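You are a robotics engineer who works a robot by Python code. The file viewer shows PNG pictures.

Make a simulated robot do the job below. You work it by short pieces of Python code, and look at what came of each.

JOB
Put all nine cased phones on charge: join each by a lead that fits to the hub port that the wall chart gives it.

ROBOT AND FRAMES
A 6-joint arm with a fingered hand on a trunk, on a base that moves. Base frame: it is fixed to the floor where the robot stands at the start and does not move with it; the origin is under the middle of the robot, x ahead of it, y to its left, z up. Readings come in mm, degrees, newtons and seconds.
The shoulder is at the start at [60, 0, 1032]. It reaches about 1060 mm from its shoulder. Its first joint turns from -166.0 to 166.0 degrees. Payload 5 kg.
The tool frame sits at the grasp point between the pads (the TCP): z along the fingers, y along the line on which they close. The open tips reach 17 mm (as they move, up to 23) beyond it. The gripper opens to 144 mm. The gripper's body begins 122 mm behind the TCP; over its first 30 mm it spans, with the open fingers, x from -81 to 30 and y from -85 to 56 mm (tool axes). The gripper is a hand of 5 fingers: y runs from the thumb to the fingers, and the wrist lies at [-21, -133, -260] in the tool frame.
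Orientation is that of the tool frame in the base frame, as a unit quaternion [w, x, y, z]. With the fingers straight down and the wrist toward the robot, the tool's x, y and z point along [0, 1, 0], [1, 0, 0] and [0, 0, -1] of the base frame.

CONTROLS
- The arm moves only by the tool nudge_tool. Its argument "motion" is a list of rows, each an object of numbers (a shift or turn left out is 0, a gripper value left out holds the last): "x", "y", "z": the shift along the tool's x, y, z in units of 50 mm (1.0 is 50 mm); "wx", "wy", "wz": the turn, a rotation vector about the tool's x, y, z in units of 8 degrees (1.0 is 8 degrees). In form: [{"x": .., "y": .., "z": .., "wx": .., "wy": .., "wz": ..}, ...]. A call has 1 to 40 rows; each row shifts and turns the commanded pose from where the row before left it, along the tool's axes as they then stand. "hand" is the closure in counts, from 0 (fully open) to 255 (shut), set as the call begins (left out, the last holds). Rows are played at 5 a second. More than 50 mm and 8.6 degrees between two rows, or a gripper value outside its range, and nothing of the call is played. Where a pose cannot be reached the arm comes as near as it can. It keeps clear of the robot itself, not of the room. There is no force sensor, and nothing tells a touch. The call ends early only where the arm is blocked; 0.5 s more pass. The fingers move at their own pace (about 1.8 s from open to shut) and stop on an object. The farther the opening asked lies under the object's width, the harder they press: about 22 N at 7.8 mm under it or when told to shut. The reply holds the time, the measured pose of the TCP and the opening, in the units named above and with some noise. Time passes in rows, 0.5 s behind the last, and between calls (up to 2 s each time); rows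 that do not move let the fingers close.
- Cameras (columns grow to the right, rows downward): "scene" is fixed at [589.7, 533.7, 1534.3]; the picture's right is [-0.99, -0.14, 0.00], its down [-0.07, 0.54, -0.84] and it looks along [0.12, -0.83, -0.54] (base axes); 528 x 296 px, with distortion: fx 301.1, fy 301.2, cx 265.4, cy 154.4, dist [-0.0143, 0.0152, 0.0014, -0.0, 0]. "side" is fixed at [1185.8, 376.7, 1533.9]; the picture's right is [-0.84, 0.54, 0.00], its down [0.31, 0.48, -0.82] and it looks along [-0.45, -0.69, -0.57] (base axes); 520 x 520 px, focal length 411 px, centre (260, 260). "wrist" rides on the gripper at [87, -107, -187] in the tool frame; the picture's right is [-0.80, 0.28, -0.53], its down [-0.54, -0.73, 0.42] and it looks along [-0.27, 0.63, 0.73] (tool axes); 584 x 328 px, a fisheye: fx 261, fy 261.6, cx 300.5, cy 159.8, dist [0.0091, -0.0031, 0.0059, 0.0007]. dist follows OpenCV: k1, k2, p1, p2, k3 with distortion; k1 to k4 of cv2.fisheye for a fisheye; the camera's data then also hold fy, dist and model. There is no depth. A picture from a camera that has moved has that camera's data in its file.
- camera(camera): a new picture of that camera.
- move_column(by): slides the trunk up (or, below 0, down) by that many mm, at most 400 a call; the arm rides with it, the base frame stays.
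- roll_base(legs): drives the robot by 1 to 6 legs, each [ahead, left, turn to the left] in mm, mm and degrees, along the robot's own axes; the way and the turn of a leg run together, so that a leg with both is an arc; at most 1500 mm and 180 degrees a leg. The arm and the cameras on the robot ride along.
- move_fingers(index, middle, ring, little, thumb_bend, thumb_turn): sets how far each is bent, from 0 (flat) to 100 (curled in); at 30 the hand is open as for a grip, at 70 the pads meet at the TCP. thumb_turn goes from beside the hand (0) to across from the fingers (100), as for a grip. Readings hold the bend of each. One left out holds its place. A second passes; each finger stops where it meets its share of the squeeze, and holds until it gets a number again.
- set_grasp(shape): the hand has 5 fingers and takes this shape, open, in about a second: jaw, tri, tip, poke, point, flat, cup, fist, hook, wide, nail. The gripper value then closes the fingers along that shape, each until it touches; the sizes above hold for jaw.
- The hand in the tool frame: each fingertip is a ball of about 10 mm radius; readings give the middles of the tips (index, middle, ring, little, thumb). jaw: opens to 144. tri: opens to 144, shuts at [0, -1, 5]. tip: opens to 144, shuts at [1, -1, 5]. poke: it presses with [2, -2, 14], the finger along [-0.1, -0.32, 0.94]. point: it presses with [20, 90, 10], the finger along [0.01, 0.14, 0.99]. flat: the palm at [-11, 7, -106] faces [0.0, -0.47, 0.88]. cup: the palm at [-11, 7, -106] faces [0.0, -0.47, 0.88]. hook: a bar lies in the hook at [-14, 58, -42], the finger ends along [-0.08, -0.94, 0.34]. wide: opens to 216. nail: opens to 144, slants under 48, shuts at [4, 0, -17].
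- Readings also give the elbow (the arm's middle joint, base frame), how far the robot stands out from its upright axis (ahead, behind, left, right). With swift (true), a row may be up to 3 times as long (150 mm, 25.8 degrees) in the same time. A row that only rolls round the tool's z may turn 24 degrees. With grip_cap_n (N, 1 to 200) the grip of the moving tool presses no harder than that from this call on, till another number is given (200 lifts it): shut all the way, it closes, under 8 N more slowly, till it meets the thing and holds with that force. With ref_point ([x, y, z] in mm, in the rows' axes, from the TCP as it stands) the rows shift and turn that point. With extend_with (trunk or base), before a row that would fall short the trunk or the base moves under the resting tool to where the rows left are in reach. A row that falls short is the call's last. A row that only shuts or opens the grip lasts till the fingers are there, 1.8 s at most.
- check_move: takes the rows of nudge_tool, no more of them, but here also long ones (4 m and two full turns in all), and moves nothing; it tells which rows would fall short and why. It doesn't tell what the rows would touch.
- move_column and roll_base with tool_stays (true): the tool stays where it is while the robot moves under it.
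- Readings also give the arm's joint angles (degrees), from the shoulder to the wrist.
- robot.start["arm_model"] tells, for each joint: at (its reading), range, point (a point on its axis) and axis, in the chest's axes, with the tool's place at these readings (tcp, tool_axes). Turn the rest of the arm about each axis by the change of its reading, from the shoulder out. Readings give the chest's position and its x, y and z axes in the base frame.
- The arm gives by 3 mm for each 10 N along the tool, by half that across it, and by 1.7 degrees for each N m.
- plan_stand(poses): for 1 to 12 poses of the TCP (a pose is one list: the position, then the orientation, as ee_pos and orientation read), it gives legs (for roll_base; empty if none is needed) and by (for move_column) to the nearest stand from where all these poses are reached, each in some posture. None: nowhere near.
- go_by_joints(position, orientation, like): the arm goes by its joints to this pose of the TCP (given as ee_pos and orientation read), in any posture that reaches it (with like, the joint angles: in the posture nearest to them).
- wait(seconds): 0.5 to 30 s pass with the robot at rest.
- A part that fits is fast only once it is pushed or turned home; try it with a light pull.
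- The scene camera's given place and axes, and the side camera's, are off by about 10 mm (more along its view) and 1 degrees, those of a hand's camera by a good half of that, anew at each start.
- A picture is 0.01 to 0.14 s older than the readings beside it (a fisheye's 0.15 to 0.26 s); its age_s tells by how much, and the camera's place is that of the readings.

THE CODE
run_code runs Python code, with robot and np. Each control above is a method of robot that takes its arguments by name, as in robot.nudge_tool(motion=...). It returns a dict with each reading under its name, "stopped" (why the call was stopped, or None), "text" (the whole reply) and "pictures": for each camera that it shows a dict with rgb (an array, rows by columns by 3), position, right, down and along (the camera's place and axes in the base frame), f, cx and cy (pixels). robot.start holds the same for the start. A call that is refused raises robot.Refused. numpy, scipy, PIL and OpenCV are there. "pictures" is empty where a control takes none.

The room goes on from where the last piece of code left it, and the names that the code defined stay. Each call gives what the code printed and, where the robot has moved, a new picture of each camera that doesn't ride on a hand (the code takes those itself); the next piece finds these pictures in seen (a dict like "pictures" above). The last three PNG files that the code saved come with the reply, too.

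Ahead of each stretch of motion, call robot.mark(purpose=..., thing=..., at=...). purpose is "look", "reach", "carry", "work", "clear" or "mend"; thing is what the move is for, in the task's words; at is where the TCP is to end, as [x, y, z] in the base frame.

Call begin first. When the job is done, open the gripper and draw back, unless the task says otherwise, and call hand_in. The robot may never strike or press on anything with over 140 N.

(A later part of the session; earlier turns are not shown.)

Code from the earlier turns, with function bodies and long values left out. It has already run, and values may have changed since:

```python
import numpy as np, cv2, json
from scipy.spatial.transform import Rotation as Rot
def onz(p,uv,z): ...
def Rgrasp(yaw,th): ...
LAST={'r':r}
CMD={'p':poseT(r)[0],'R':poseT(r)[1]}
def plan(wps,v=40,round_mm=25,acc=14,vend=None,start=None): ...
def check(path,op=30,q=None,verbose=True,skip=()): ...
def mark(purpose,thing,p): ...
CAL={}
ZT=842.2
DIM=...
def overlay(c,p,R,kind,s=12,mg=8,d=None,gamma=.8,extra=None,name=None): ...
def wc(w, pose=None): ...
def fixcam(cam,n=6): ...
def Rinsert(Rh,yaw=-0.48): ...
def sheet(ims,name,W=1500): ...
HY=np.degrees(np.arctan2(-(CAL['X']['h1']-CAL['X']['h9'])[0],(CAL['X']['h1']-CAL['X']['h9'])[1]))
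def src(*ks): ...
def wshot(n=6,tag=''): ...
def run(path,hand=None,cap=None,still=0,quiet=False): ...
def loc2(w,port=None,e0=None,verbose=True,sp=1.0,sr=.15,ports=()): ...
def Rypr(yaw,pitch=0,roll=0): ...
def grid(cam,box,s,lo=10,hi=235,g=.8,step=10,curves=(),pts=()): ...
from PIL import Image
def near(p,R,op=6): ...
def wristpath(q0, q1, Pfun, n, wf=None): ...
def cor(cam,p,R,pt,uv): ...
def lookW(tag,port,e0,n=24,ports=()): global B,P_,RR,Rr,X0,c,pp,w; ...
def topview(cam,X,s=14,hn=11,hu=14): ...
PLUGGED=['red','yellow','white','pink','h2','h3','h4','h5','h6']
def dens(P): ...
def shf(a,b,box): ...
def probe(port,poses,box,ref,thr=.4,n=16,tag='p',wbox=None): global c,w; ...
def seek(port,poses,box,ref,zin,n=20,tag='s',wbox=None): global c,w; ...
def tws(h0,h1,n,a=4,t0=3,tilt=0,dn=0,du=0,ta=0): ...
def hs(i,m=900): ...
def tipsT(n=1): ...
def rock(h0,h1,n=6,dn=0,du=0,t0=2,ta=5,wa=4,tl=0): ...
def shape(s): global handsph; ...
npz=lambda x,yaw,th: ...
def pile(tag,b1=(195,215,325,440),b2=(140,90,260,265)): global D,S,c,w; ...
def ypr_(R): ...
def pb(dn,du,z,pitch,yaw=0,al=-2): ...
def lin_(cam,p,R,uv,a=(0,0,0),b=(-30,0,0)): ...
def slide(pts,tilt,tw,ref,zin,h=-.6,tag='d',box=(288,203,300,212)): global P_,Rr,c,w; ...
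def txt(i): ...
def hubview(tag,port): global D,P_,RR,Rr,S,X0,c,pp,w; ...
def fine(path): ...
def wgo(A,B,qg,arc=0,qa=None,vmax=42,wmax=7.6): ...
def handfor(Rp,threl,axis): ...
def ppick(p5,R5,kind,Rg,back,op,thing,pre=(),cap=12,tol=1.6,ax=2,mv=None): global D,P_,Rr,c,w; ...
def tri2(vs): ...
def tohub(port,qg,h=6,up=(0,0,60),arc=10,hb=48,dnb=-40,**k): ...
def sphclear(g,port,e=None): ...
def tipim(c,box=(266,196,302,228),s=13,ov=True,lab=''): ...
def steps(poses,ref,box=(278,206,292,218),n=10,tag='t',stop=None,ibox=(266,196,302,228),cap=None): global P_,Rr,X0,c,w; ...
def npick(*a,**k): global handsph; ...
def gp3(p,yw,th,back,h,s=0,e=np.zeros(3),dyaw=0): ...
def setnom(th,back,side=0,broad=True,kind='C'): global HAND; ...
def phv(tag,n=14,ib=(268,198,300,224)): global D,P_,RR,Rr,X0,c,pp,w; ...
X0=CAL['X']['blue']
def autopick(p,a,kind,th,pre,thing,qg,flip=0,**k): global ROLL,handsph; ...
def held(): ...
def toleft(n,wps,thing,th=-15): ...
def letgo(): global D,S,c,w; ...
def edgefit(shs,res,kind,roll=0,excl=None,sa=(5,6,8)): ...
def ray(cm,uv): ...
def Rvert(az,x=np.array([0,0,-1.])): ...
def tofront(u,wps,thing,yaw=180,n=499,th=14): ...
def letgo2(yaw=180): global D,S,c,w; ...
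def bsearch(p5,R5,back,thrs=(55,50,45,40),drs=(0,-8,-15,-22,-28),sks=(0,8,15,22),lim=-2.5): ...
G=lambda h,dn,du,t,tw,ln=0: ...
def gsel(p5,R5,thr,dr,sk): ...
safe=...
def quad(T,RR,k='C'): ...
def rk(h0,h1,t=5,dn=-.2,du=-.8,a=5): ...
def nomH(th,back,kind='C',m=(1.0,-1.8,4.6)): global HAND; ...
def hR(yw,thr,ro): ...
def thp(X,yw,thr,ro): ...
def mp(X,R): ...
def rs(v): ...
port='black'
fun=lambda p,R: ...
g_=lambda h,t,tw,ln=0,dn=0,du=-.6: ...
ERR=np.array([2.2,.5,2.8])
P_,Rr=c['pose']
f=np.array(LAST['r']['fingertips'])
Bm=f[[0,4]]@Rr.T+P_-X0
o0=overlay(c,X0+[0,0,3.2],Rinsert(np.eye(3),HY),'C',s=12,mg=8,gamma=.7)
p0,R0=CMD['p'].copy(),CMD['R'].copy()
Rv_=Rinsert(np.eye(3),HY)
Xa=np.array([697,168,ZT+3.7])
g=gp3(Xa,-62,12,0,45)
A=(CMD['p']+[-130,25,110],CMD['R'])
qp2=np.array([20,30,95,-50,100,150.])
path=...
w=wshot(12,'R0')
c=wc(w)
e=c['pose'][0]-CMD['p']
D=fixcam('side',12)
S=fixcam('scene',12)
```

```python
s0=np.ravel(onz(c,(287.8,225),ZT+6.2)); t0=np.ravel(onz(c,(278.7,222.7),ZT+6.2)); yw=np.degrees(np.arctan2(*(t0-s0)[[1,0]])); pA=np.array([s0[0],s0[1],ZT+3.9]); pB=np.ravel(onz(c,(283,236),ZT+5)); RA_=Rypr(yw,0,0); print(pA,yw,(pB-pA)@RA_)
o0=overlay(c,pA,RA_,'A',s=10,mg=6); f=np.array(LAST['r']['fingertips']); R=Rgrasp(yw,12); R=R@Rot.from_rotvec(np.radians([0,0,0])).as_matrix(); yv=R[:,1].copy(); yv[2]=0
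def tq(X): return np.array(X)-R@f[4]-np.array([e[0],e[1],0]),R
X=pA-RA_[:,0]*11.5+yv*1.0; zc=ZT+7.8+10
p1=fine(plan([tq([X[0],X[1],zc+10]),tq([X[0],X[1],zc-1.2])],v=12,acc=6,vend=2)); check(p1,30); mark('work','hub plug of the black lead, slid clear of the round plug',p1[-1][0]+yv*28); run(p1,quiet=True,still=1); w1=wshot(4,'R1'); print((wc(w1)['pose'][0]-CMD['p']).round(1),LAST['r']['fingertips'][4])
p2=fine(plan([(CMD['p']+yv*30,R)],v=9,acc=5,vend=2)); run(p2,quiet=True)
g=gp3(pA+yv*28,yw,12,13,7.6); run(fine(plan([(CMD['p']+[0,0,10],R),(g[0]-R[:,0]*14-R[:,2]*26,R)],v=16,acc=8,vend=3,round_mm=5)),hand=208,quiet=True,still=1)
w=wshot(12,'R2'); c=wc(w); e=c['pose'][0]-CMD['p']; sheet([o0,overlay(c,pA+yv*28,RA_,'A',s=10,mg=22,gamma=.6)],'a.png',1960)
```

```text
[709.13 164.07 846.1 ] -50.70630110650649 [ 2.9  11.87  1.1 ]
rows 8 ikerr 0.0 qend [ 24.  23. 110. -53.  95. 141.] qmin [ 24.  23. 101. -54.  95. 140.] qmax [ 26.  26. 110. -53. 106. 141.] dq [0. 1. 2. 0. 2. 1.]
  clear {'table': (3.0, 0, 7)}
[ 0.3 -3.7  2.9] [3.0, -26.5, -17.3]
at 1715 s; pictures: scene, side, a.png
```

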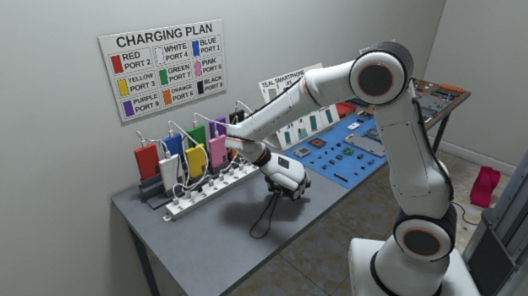

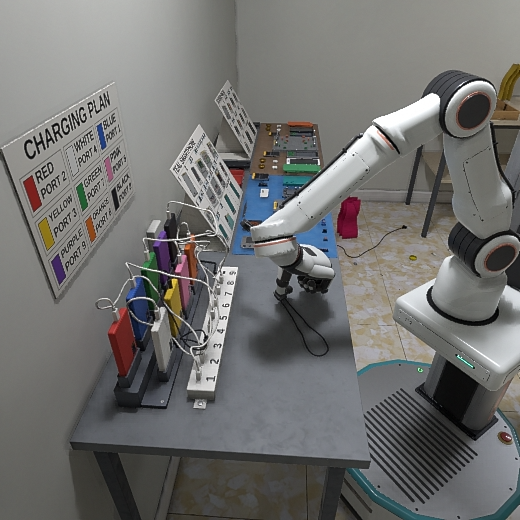

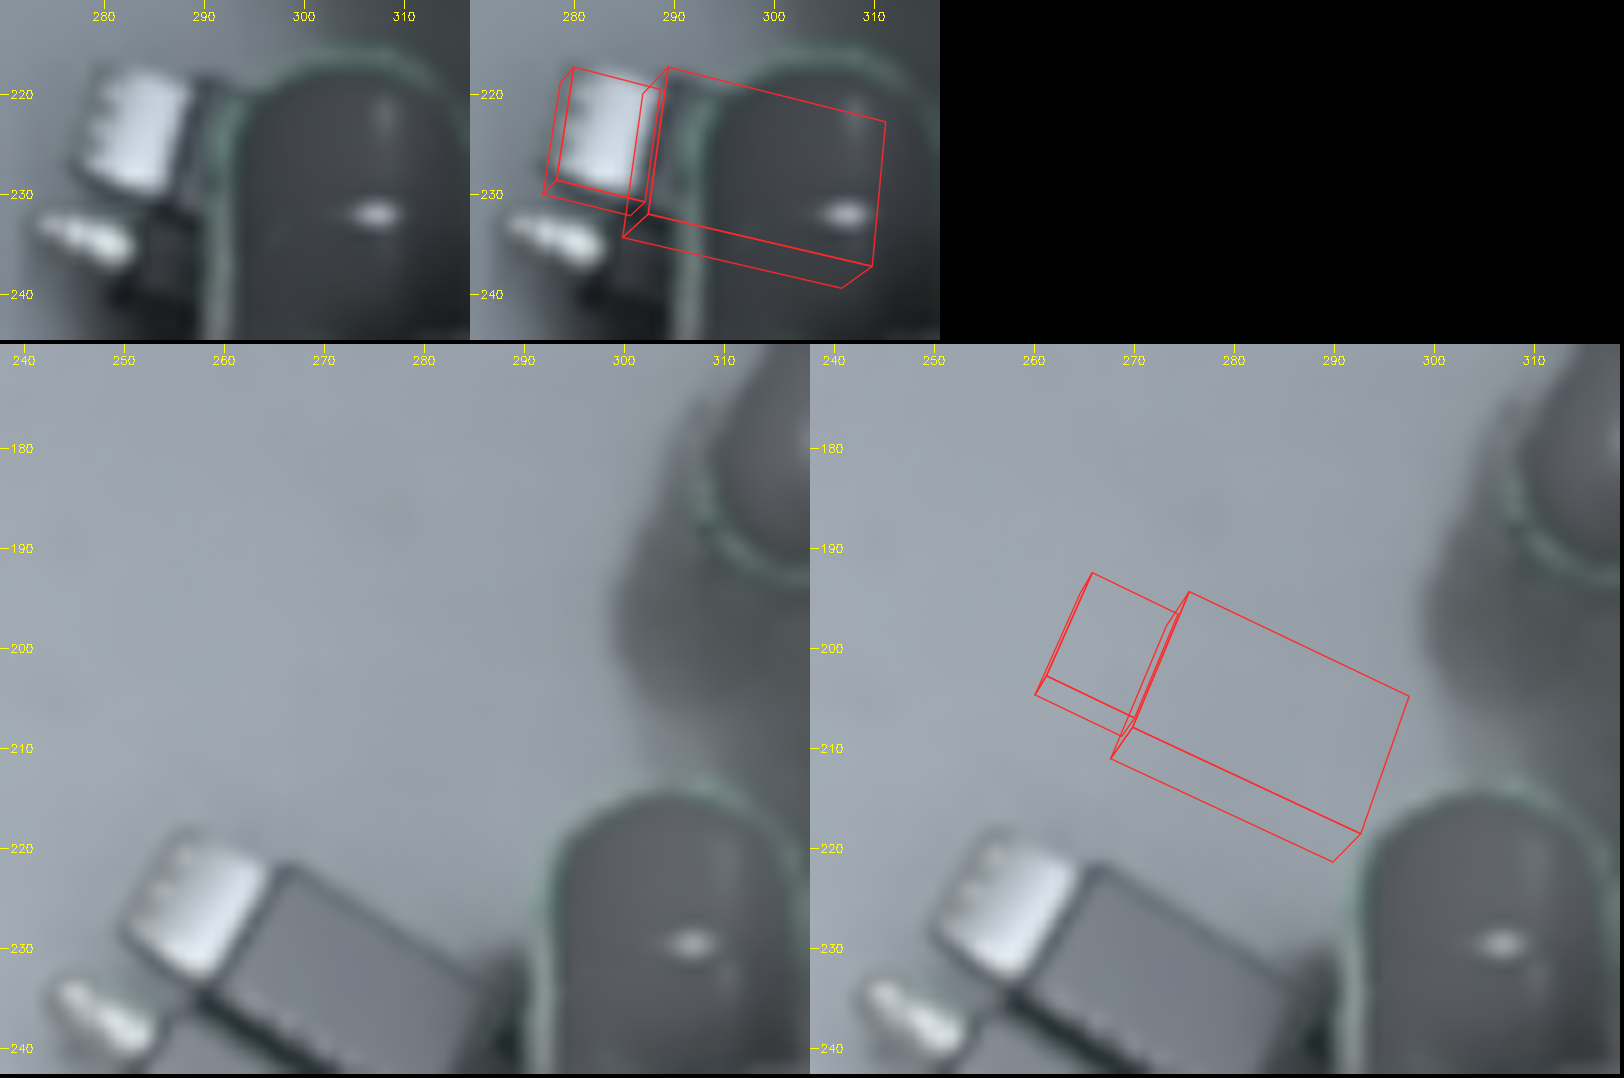

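```python
f=np.array(LAST['r']['fingertips']); X=pA-RA_[:,0]*11.5+yv*2.0
p1=fine(plan([tq([X[0],X[1],ZT+27]),tq([X[0],X[1],ZT+12.3])],v=14,acc=7,vend=2,round_mm=4)); check(p1,24); mark('mend','hub plug of the black lead, slid clear of the round plug',p1[-1][0]+yv*28); run(p1,quiet=True,still=1); w1=wshot(4,'R1'); print((wc(w1)['pose'][0]-CMD['p']).round(1),LAST['r']['fingertips'][4])
run(fine(plan([(CMD['p']+yv*30,R)],v=9,acc=5,vend=2)),quiet=True)
g=gp3(pA+yv*28,yw,12,13,7.6); run(fine(plan([(CMD['p']+[0,0,12],R),(g[0]-R[:,0]*14-R[:,2]*26,R)],v=16,acc=8,vend=3,round_mm=5)),hand=208,quiet=True,still=1)
w=wshot(12,'R2'); c=wc(w); e=c['pose'][0]-CMD['p']; sheet([overlay(wc(w1),pA,RA_,'A',s=8,mg=10),overlay(c,pA+yv*28,RA_,'A',s=9,mg=26,gamma=.6)],'a.png',1960)
```

```text
rows 5 ikerr 0.0 qend [ 24.  24. 110. -53.  94. 142.] qmin [ 23.  21. 109. -54.  94. 140.] qmax [ 24.  24. 111. -53.  97. 142.] dq [1. 1. 1. 0. 1. 1.]
  clear {'table': (-0.4, 0, 4)}
[ 1.7 -2.5  5. ] [4.0, -23.9, -19.2]
at 1719 s; pictures: scene, side, a.png
```

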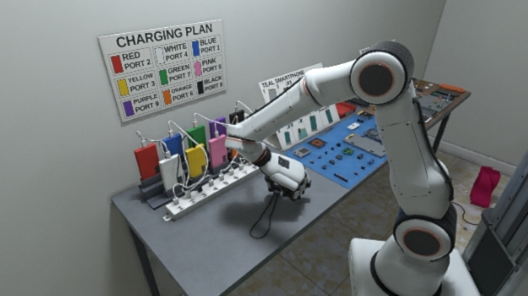

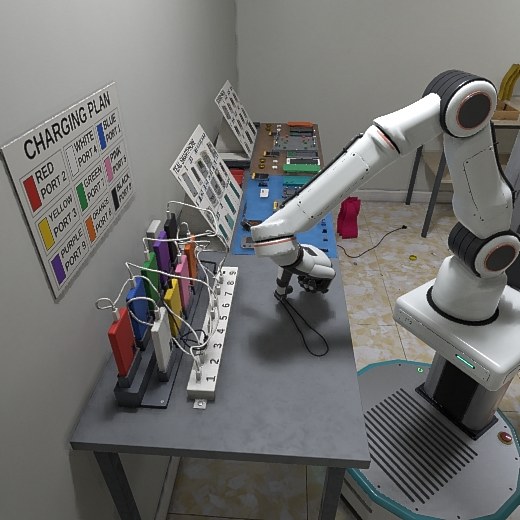

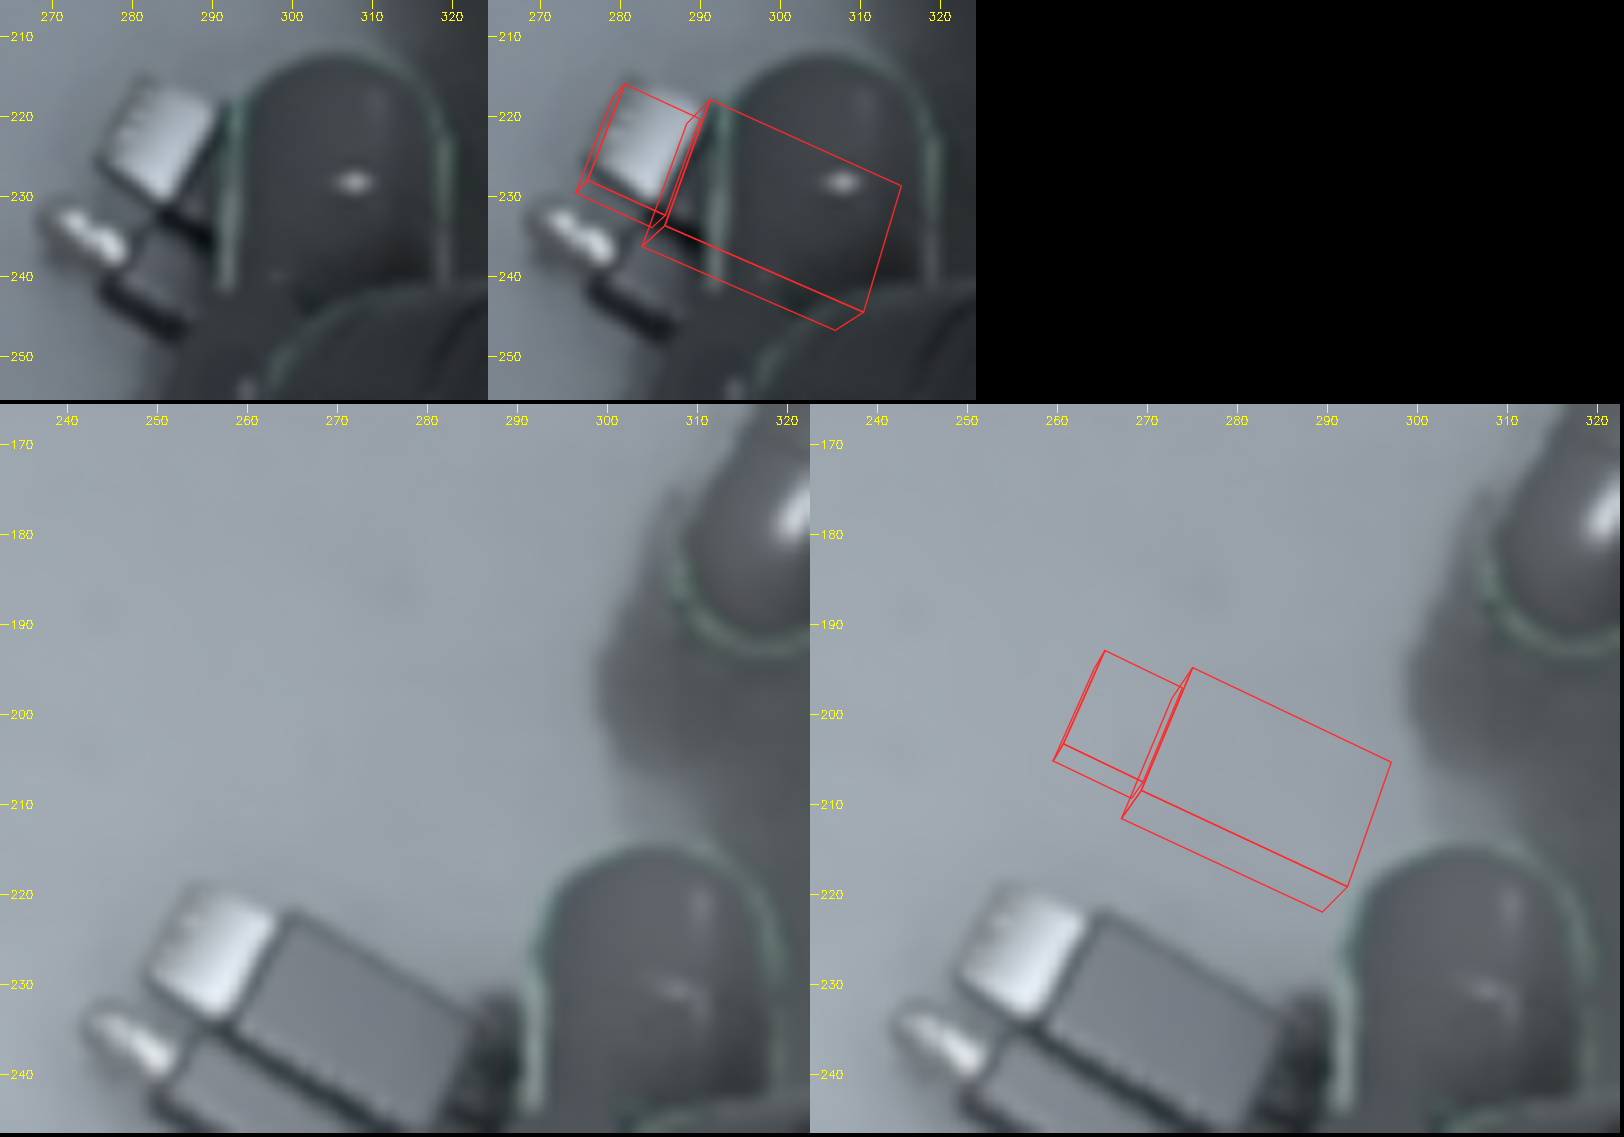

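```python
run(fine(plan([(CMD['p']+[0,0,22],CMD['R'])],v=16,acc=9)),quiet=True); shape('tip'); run([],hand=222,quiet=True,still=1)
f=np.array(LAST['r']['fingertips']); yw=-55; R=hR(yw,38,-4); yv=np.array([np.cos(np.radians(yw-90)),np.sin(np.radians(yw-90)),0]); RA_=Rypr(yw,0,0); X=pA-RA_[:,0]*11+yv*2.0; e=np.array([1,-3.2,0]); print(R[2].round(2))
p1=fine(plan([tq([X[0],X[1],ZT+30]),tq([X[0],X[1],ZT+15])],v=14,acc=7,vend=2,round_mm=4)); check(p1,20); run(p1,quiet=True,still=1); w1=wshot(4,'R1'); print((wc(w1)['pose'][0]-CMD['p']).round(1),LAST['r']['fingertips'][4],f[4])
run(fine(plan([(CMD['p']+yv*32,R)],v=8,acc=5,vend=2)),quiet=True); w2=wshot(4,'R2')
run(fine(plan([(CMD['p']+[0,0,14],R),(CMD['p']+[0,0,34]-RA_[:,0]*22-yv*12,hR(yw,22,0))],v=16,acc=8,vend=3,round_mm=5)),quiet=True,still=1)
w=wshot(12,'R3'); c=wc(w); sheet([overlay(wc(w1),pA,RA_,'A',s=7,mg=10),overlay(wc(w2),pA+yv*28,RA_,'A',s=7,mg=14),overlay(c,pA+yv*28,RA_,'A',s=9,mg=26,gamma=.6)],'a.png',1960)
```

```text
[ 0.62  0.1  -0.78]
rows 15 ikerr 0.0 qend [ 14.  31. 106. -69. 109. 166.] qmin [ 14.  19. 106. -70. 100. 140.] qmax [ 22.  31. 111. -55. 110. 166.] dq [1. 1. 1. 1. 1. 2.]
  clear {'table': (3.2, 11, 14)}
[ 1.1 -2.   4.5] [4.0, -18.7, 4.4] [  0.5 -19.6   4. ]
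at 1732 s; pictures: scene, side, a.png
```

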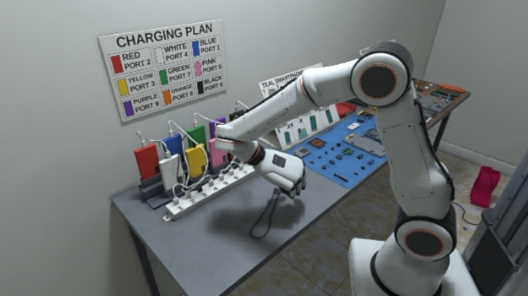

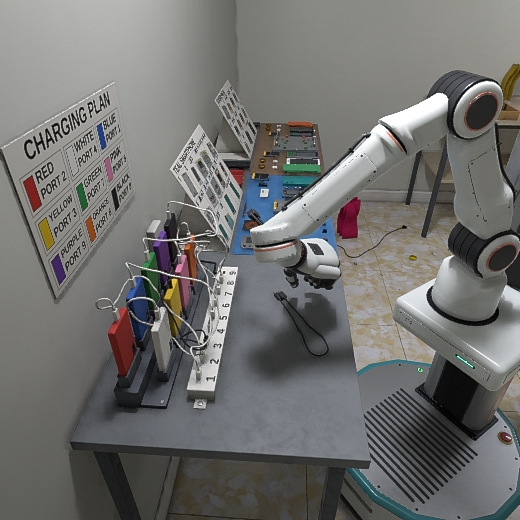

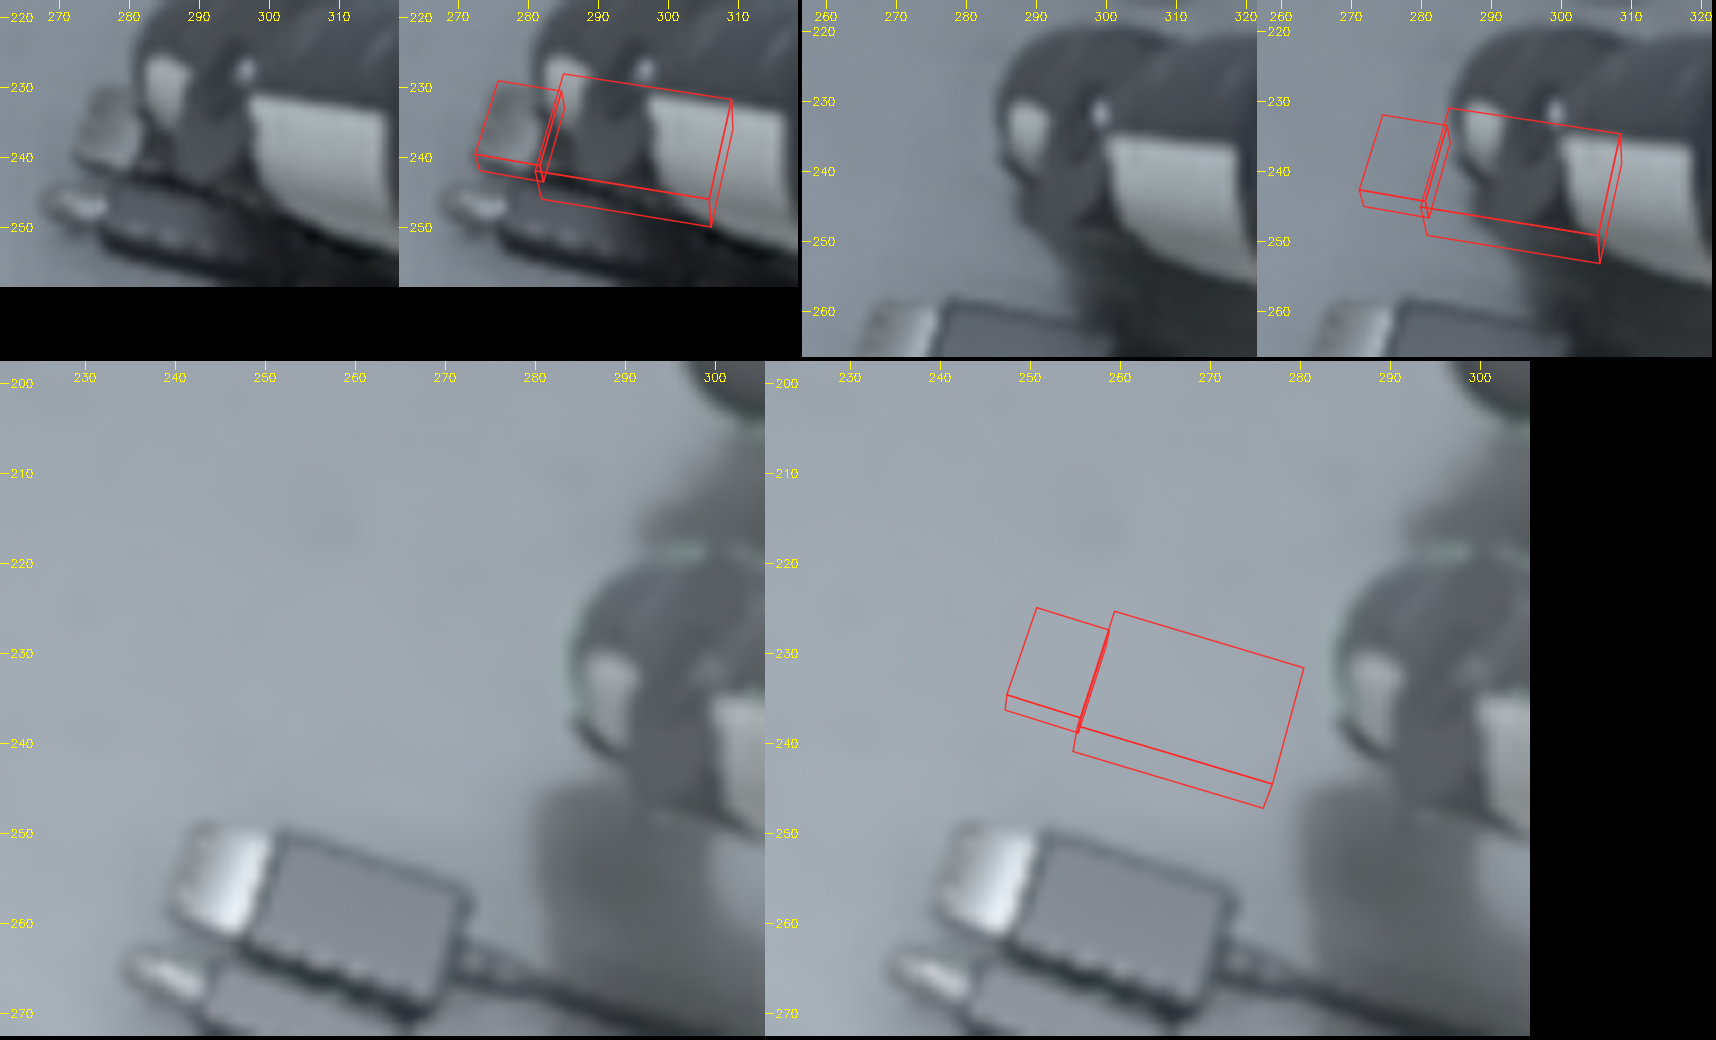

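```python
e=c['pose'][0]-CMD['p']; s0=np.ravel(onz(c,(249.3,256),ZT+6.2)); r0=np.ravel(onz(c,(271.5,263.5),ZT+6.5)); yw=np.degrees(np.arctan2(*(s0-r0)[[1,0]])); pA=np.array([s0[0],s0[1],ZT+3.9]); RA_=Rypr(yw,0,0); xv=RA_[:,0]; yv=-RA_[:,1]; print(pA,yw,e.round(1))
run([],hand=200,quiet=True); f=np.array(LAST['r']['fingertips']); f[0]=[1,23.5,6]; R=hR(yw,14,5); print(R[2].round(2))
def iq(b,s,h): X=pA-xv*b+yv*s; return np.array([X[0],X[1],ZT+h])-R@f[0]-np.array([e[0],e[1],0]),R
p1=fine(plan([iq(-26,3,32),iq(-24,3,9.8)],v=18,acc=8,vend=3,round_mm=6)); check(p1,30); mark('mend','hub plug of the black lead, pushed clear of the round plug',iq(19,3,9.8)[0]); run(p1,quiet=True,still=1); w1=wshot(4,'R1'); f1=np.array(LAST['r']['fingertips']); c1=wc(w1); print(f1[0],((f1[[0,4]]@c1['pose'][1].T+c1['pose'][0]-pA)@RA_).round(1).tolist())
run(fine(plan([iq(19,3,9.8)],v=8,acc=5,vend=2)),quiet=True); w2=wshot(4,'R2')
run(fine(plan([iq(9,3,9.8),iq(9,-29,9.8)],v=8,acc=5,vend=2,round_mm=2)),quiet=True)
g=gp3(pA-xv*37,yw,12,13,7.6); run(fine(plan([iq(9,-26,30),(g[0]-g[1][:,0]*14-g[1][:,2]*44,g[1])],v=18,acc=8,vend=3,round_mm=6)),quiet=True); shape('nail'); run([],hand=208,cap=5,quiet=True,still=2)
w=wshot(12,'R3'); c=wc(w); e=c['pose'][0]-CMD['p']; sheet([grid(wc(w1),(250,160,360,240),5,g=.6,step=20),grid(wc(w2),(250,160,360,240),5,g=.6,step=20),overlay(c,pA-xv*37,RA_,'A',s=7,mg=40,gamma=.6)],'a.png',1960)
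```

```text
[709.4  163.94 846.1 ] -57.48032277953657 [ 1.9 -3.1  2. ]
[ 0.24 -0.02 -0.97]
rows 8 ikerr 0.0 qend [ 27.  31.  94. -54. 105. 141.] qmin [ 19.  20.  94. -60. 105. 139.] qmax [ 27.  31. 108. -54. 109. 148.] dq [2. 2. 3. 1. 2. 2.]
  clear {'table': (0.2, 0, 7), 'hub': (44.7, 14, 7)}
[-0.5 23.7  5.9] [[23.5, -4.4, 6.8], [26.6, 44.9, 9.6]]
at 1744 s; pictures: scene, side, a.png
```

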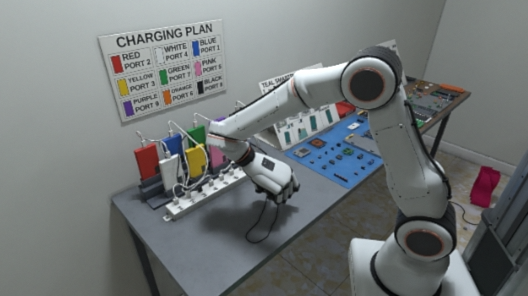

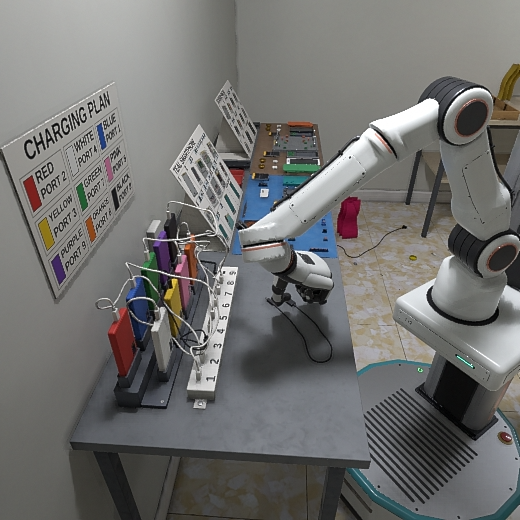

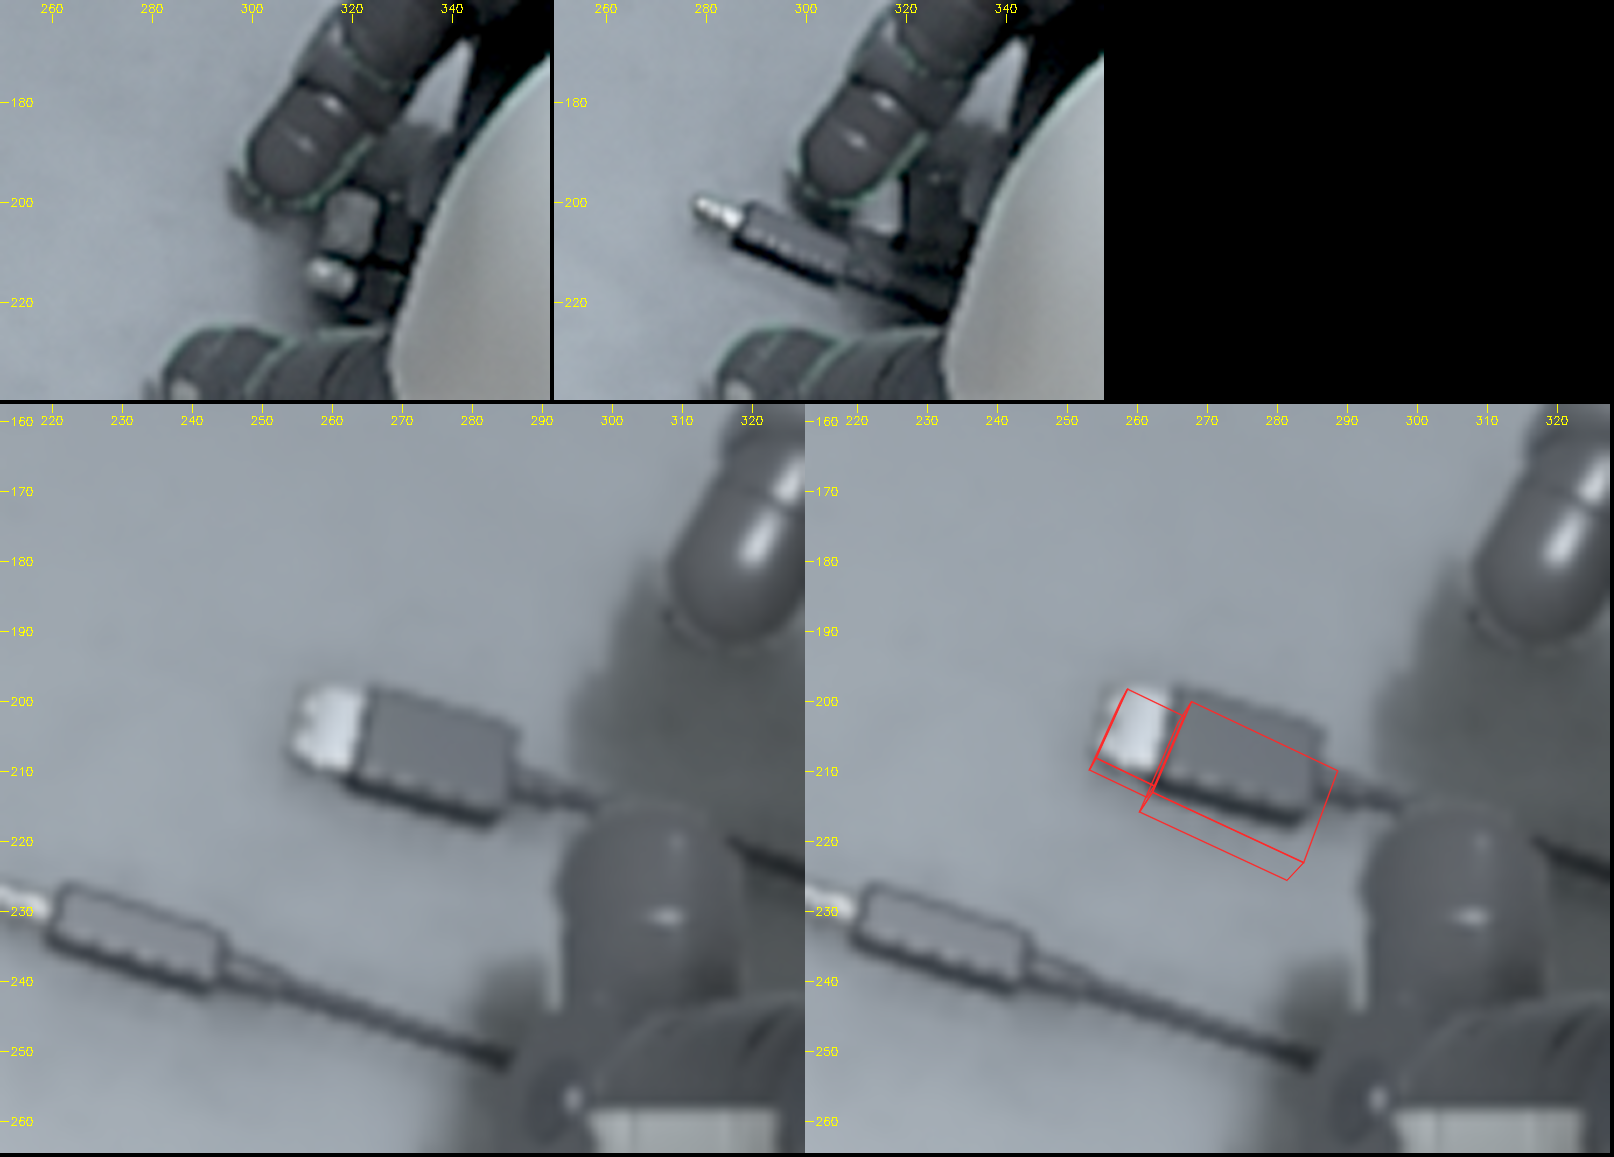

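```python
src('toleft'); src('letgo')
s0=np.ravel(onz(c,(263.8,204.3),ZT+7.5)); r0=np.ravel(onz(c,(285.5,210.3),ZT+7.5)); yw=np.degrees(np.arctan2(*(s0-r0)[[1,0]])); pA=np.array([s0[0],s0[1],ZT+3.9]); RA_=Rypr(yw,0,0); print(pA,yw,e.round(1)); o0=overlay(c,pA,RA_,'A',s=9,mg=6,gamma=.6)
g=gp3(pA,yw,6,13,6.8,0,np.array([e[0],e[1],0])); mark('reach','hub plug of the black lead for the purple phone',g[0]); path=fine(plan([(g[0]+[0,0,14],g[1]),g],v=16,acc=8,vend=3,round_mm=6)); check(path,26); run(path,still=1,quiet=True); w1=wshot(3,'pk1')
run([],hand=255,cap=6,still=4,quiet=True); w=wshot(6,'pk2'); c=wc(w); print(held()); sheet([o0,overlay(wc(w1),pA,RA_,'A',s=8,mg=10,gamma=.6),overlay(c,pA,RA_,'A',s=8,mg=10,gamma=.6)],'p.png',1900)
if held()>28:
    path=fine(plan([(CMD['p']+[0,0,18],CMD['R']),npz([690,250,ZT+70],-20,0),npz([680,370,ZT+85],35,0),npz([640,500,ZT+70],80,0),npz([600,610,ZT+28],95,-5),npz([595,655,ZT+2],95,-15)],v=26,acc=8,vend=4,round_mm=25)); safe(path,12,m=-3)
    mark('carry','hub plug for the purple phone over the table edge',path[-1][0]); run(path,cap=7,still=1,quiet=True); print('sep',held()); pile('q',b1=(240,280,400,500),b2=(150,170,310,296))
```

```text
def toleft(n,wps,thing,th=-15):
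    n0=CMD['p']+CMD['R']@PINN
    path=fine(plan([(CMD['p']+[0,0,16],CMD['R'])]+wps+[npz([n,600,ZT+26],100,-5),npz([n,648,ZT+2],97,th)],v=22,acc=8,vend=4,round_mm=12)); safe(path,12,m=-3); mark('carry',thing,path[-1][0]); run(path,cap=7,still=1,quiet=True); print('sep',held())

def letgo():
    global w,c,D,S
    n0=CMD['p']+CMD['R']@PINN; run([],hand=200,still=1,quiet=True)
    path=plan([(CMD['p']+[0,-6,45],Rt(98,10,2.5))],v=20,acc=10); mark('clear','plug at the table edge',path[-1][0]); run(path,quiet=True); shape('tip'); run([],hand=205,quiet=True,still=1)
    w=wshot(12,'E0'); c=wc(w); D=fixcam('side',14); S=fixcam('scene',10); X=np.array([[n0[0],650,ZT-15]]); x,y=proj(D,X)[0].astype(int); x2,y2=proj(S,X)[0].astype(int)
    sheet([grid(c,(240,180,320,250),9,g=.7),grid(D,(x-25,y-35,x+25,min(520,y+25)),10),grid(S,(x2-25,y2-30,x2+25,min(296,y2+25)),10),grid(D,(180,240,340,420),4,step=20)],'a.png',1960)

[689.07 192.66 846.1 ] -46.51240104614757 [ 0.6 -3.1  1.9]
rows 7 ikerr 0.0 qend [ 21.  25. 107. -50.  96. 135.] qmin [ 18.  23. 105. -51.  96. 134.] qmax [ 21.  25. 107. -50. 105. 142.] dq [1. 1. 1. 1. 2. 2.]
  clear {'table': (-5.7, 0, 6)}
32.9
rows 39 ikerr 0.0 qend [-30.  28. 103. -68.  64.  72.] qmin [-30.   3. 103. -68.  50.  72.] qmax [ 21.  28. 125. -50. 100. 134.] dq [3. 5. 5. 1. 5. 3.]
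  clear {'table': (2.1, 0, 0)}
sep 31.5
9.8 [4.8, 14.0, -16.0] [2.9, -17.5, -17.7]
at 1756 s; pictures: scene, side, p.png, a.png
```

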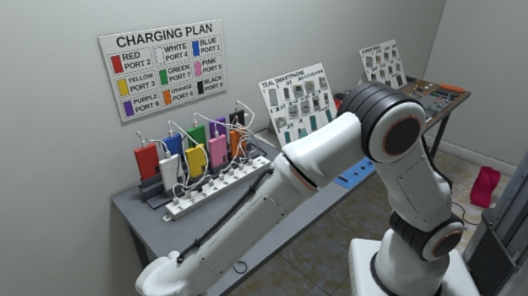

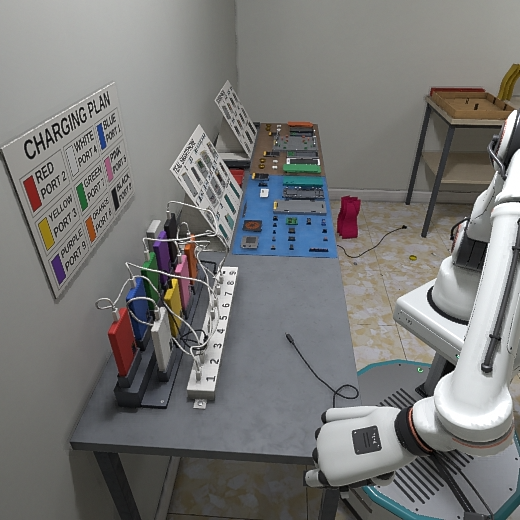

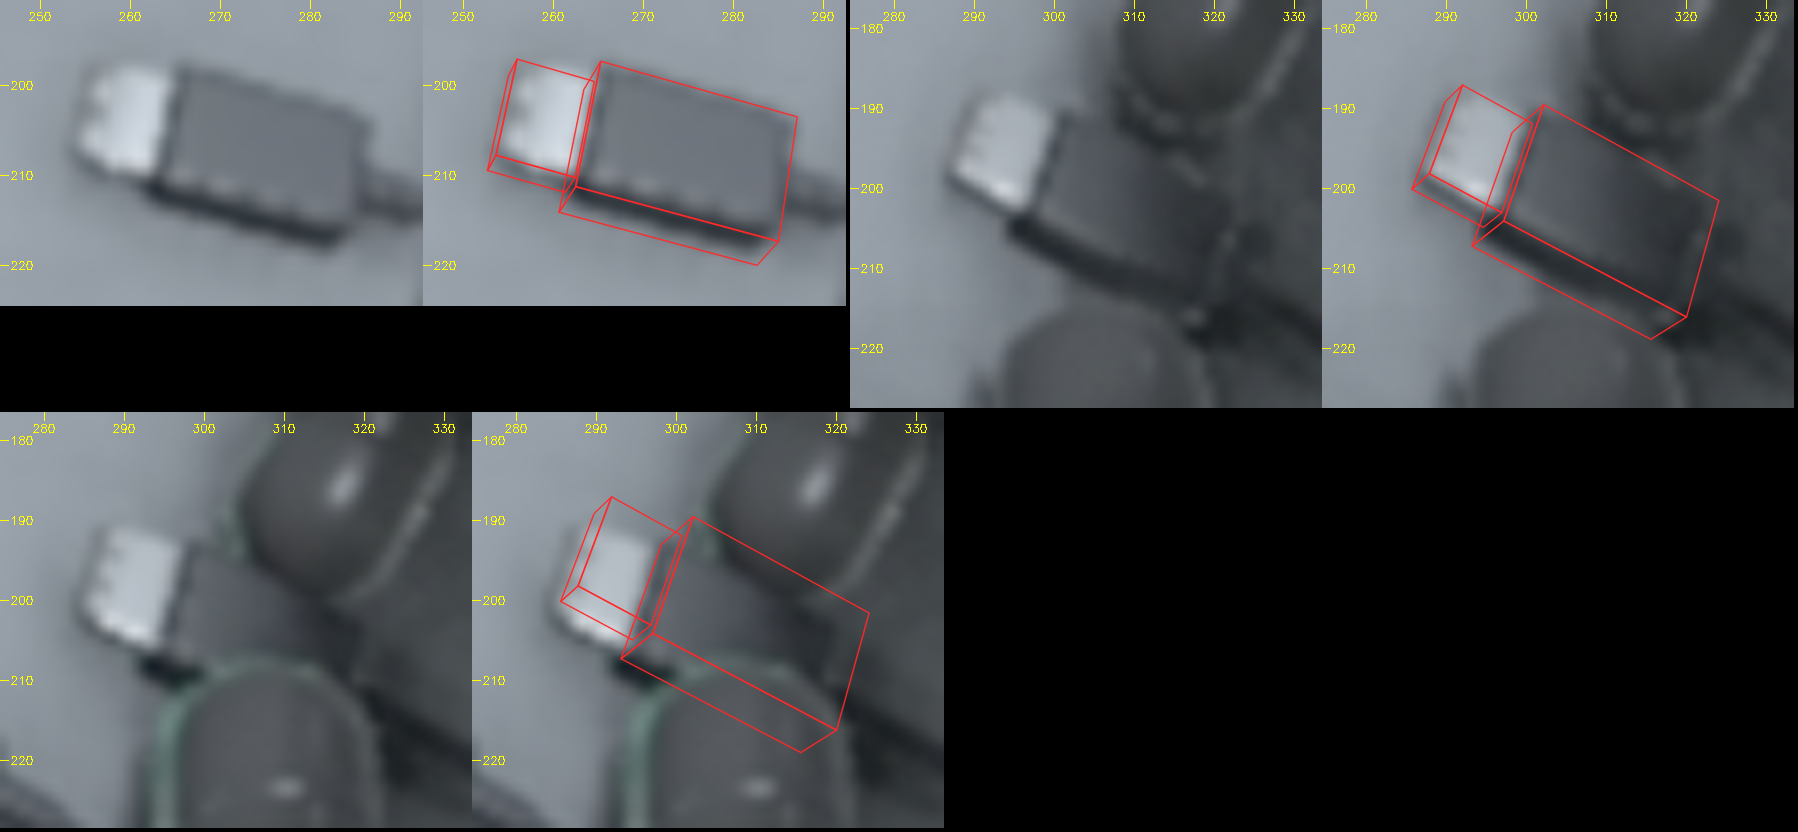

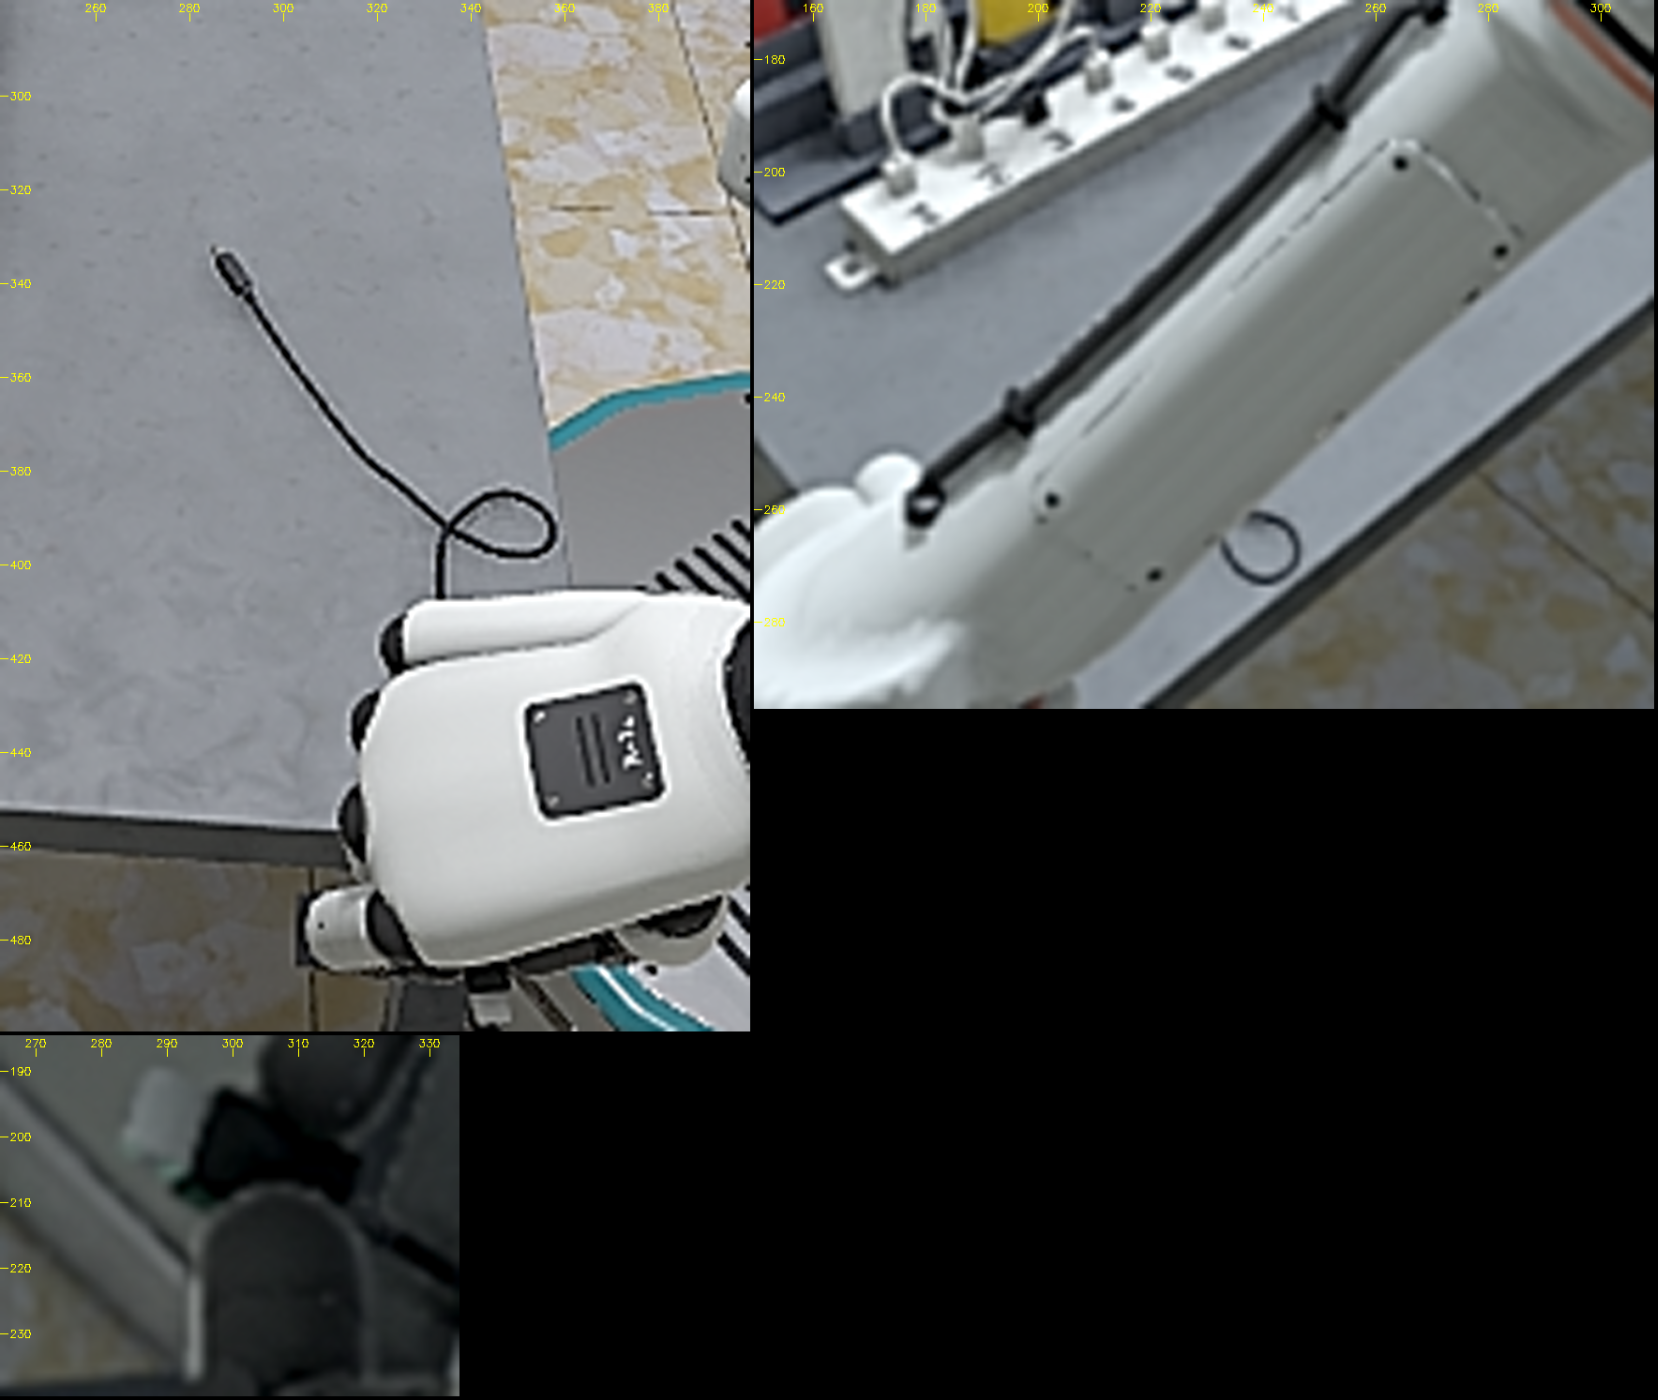

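```python
letgo()
```

```text
at 1764 s; pictures: scene, side, a.png
```

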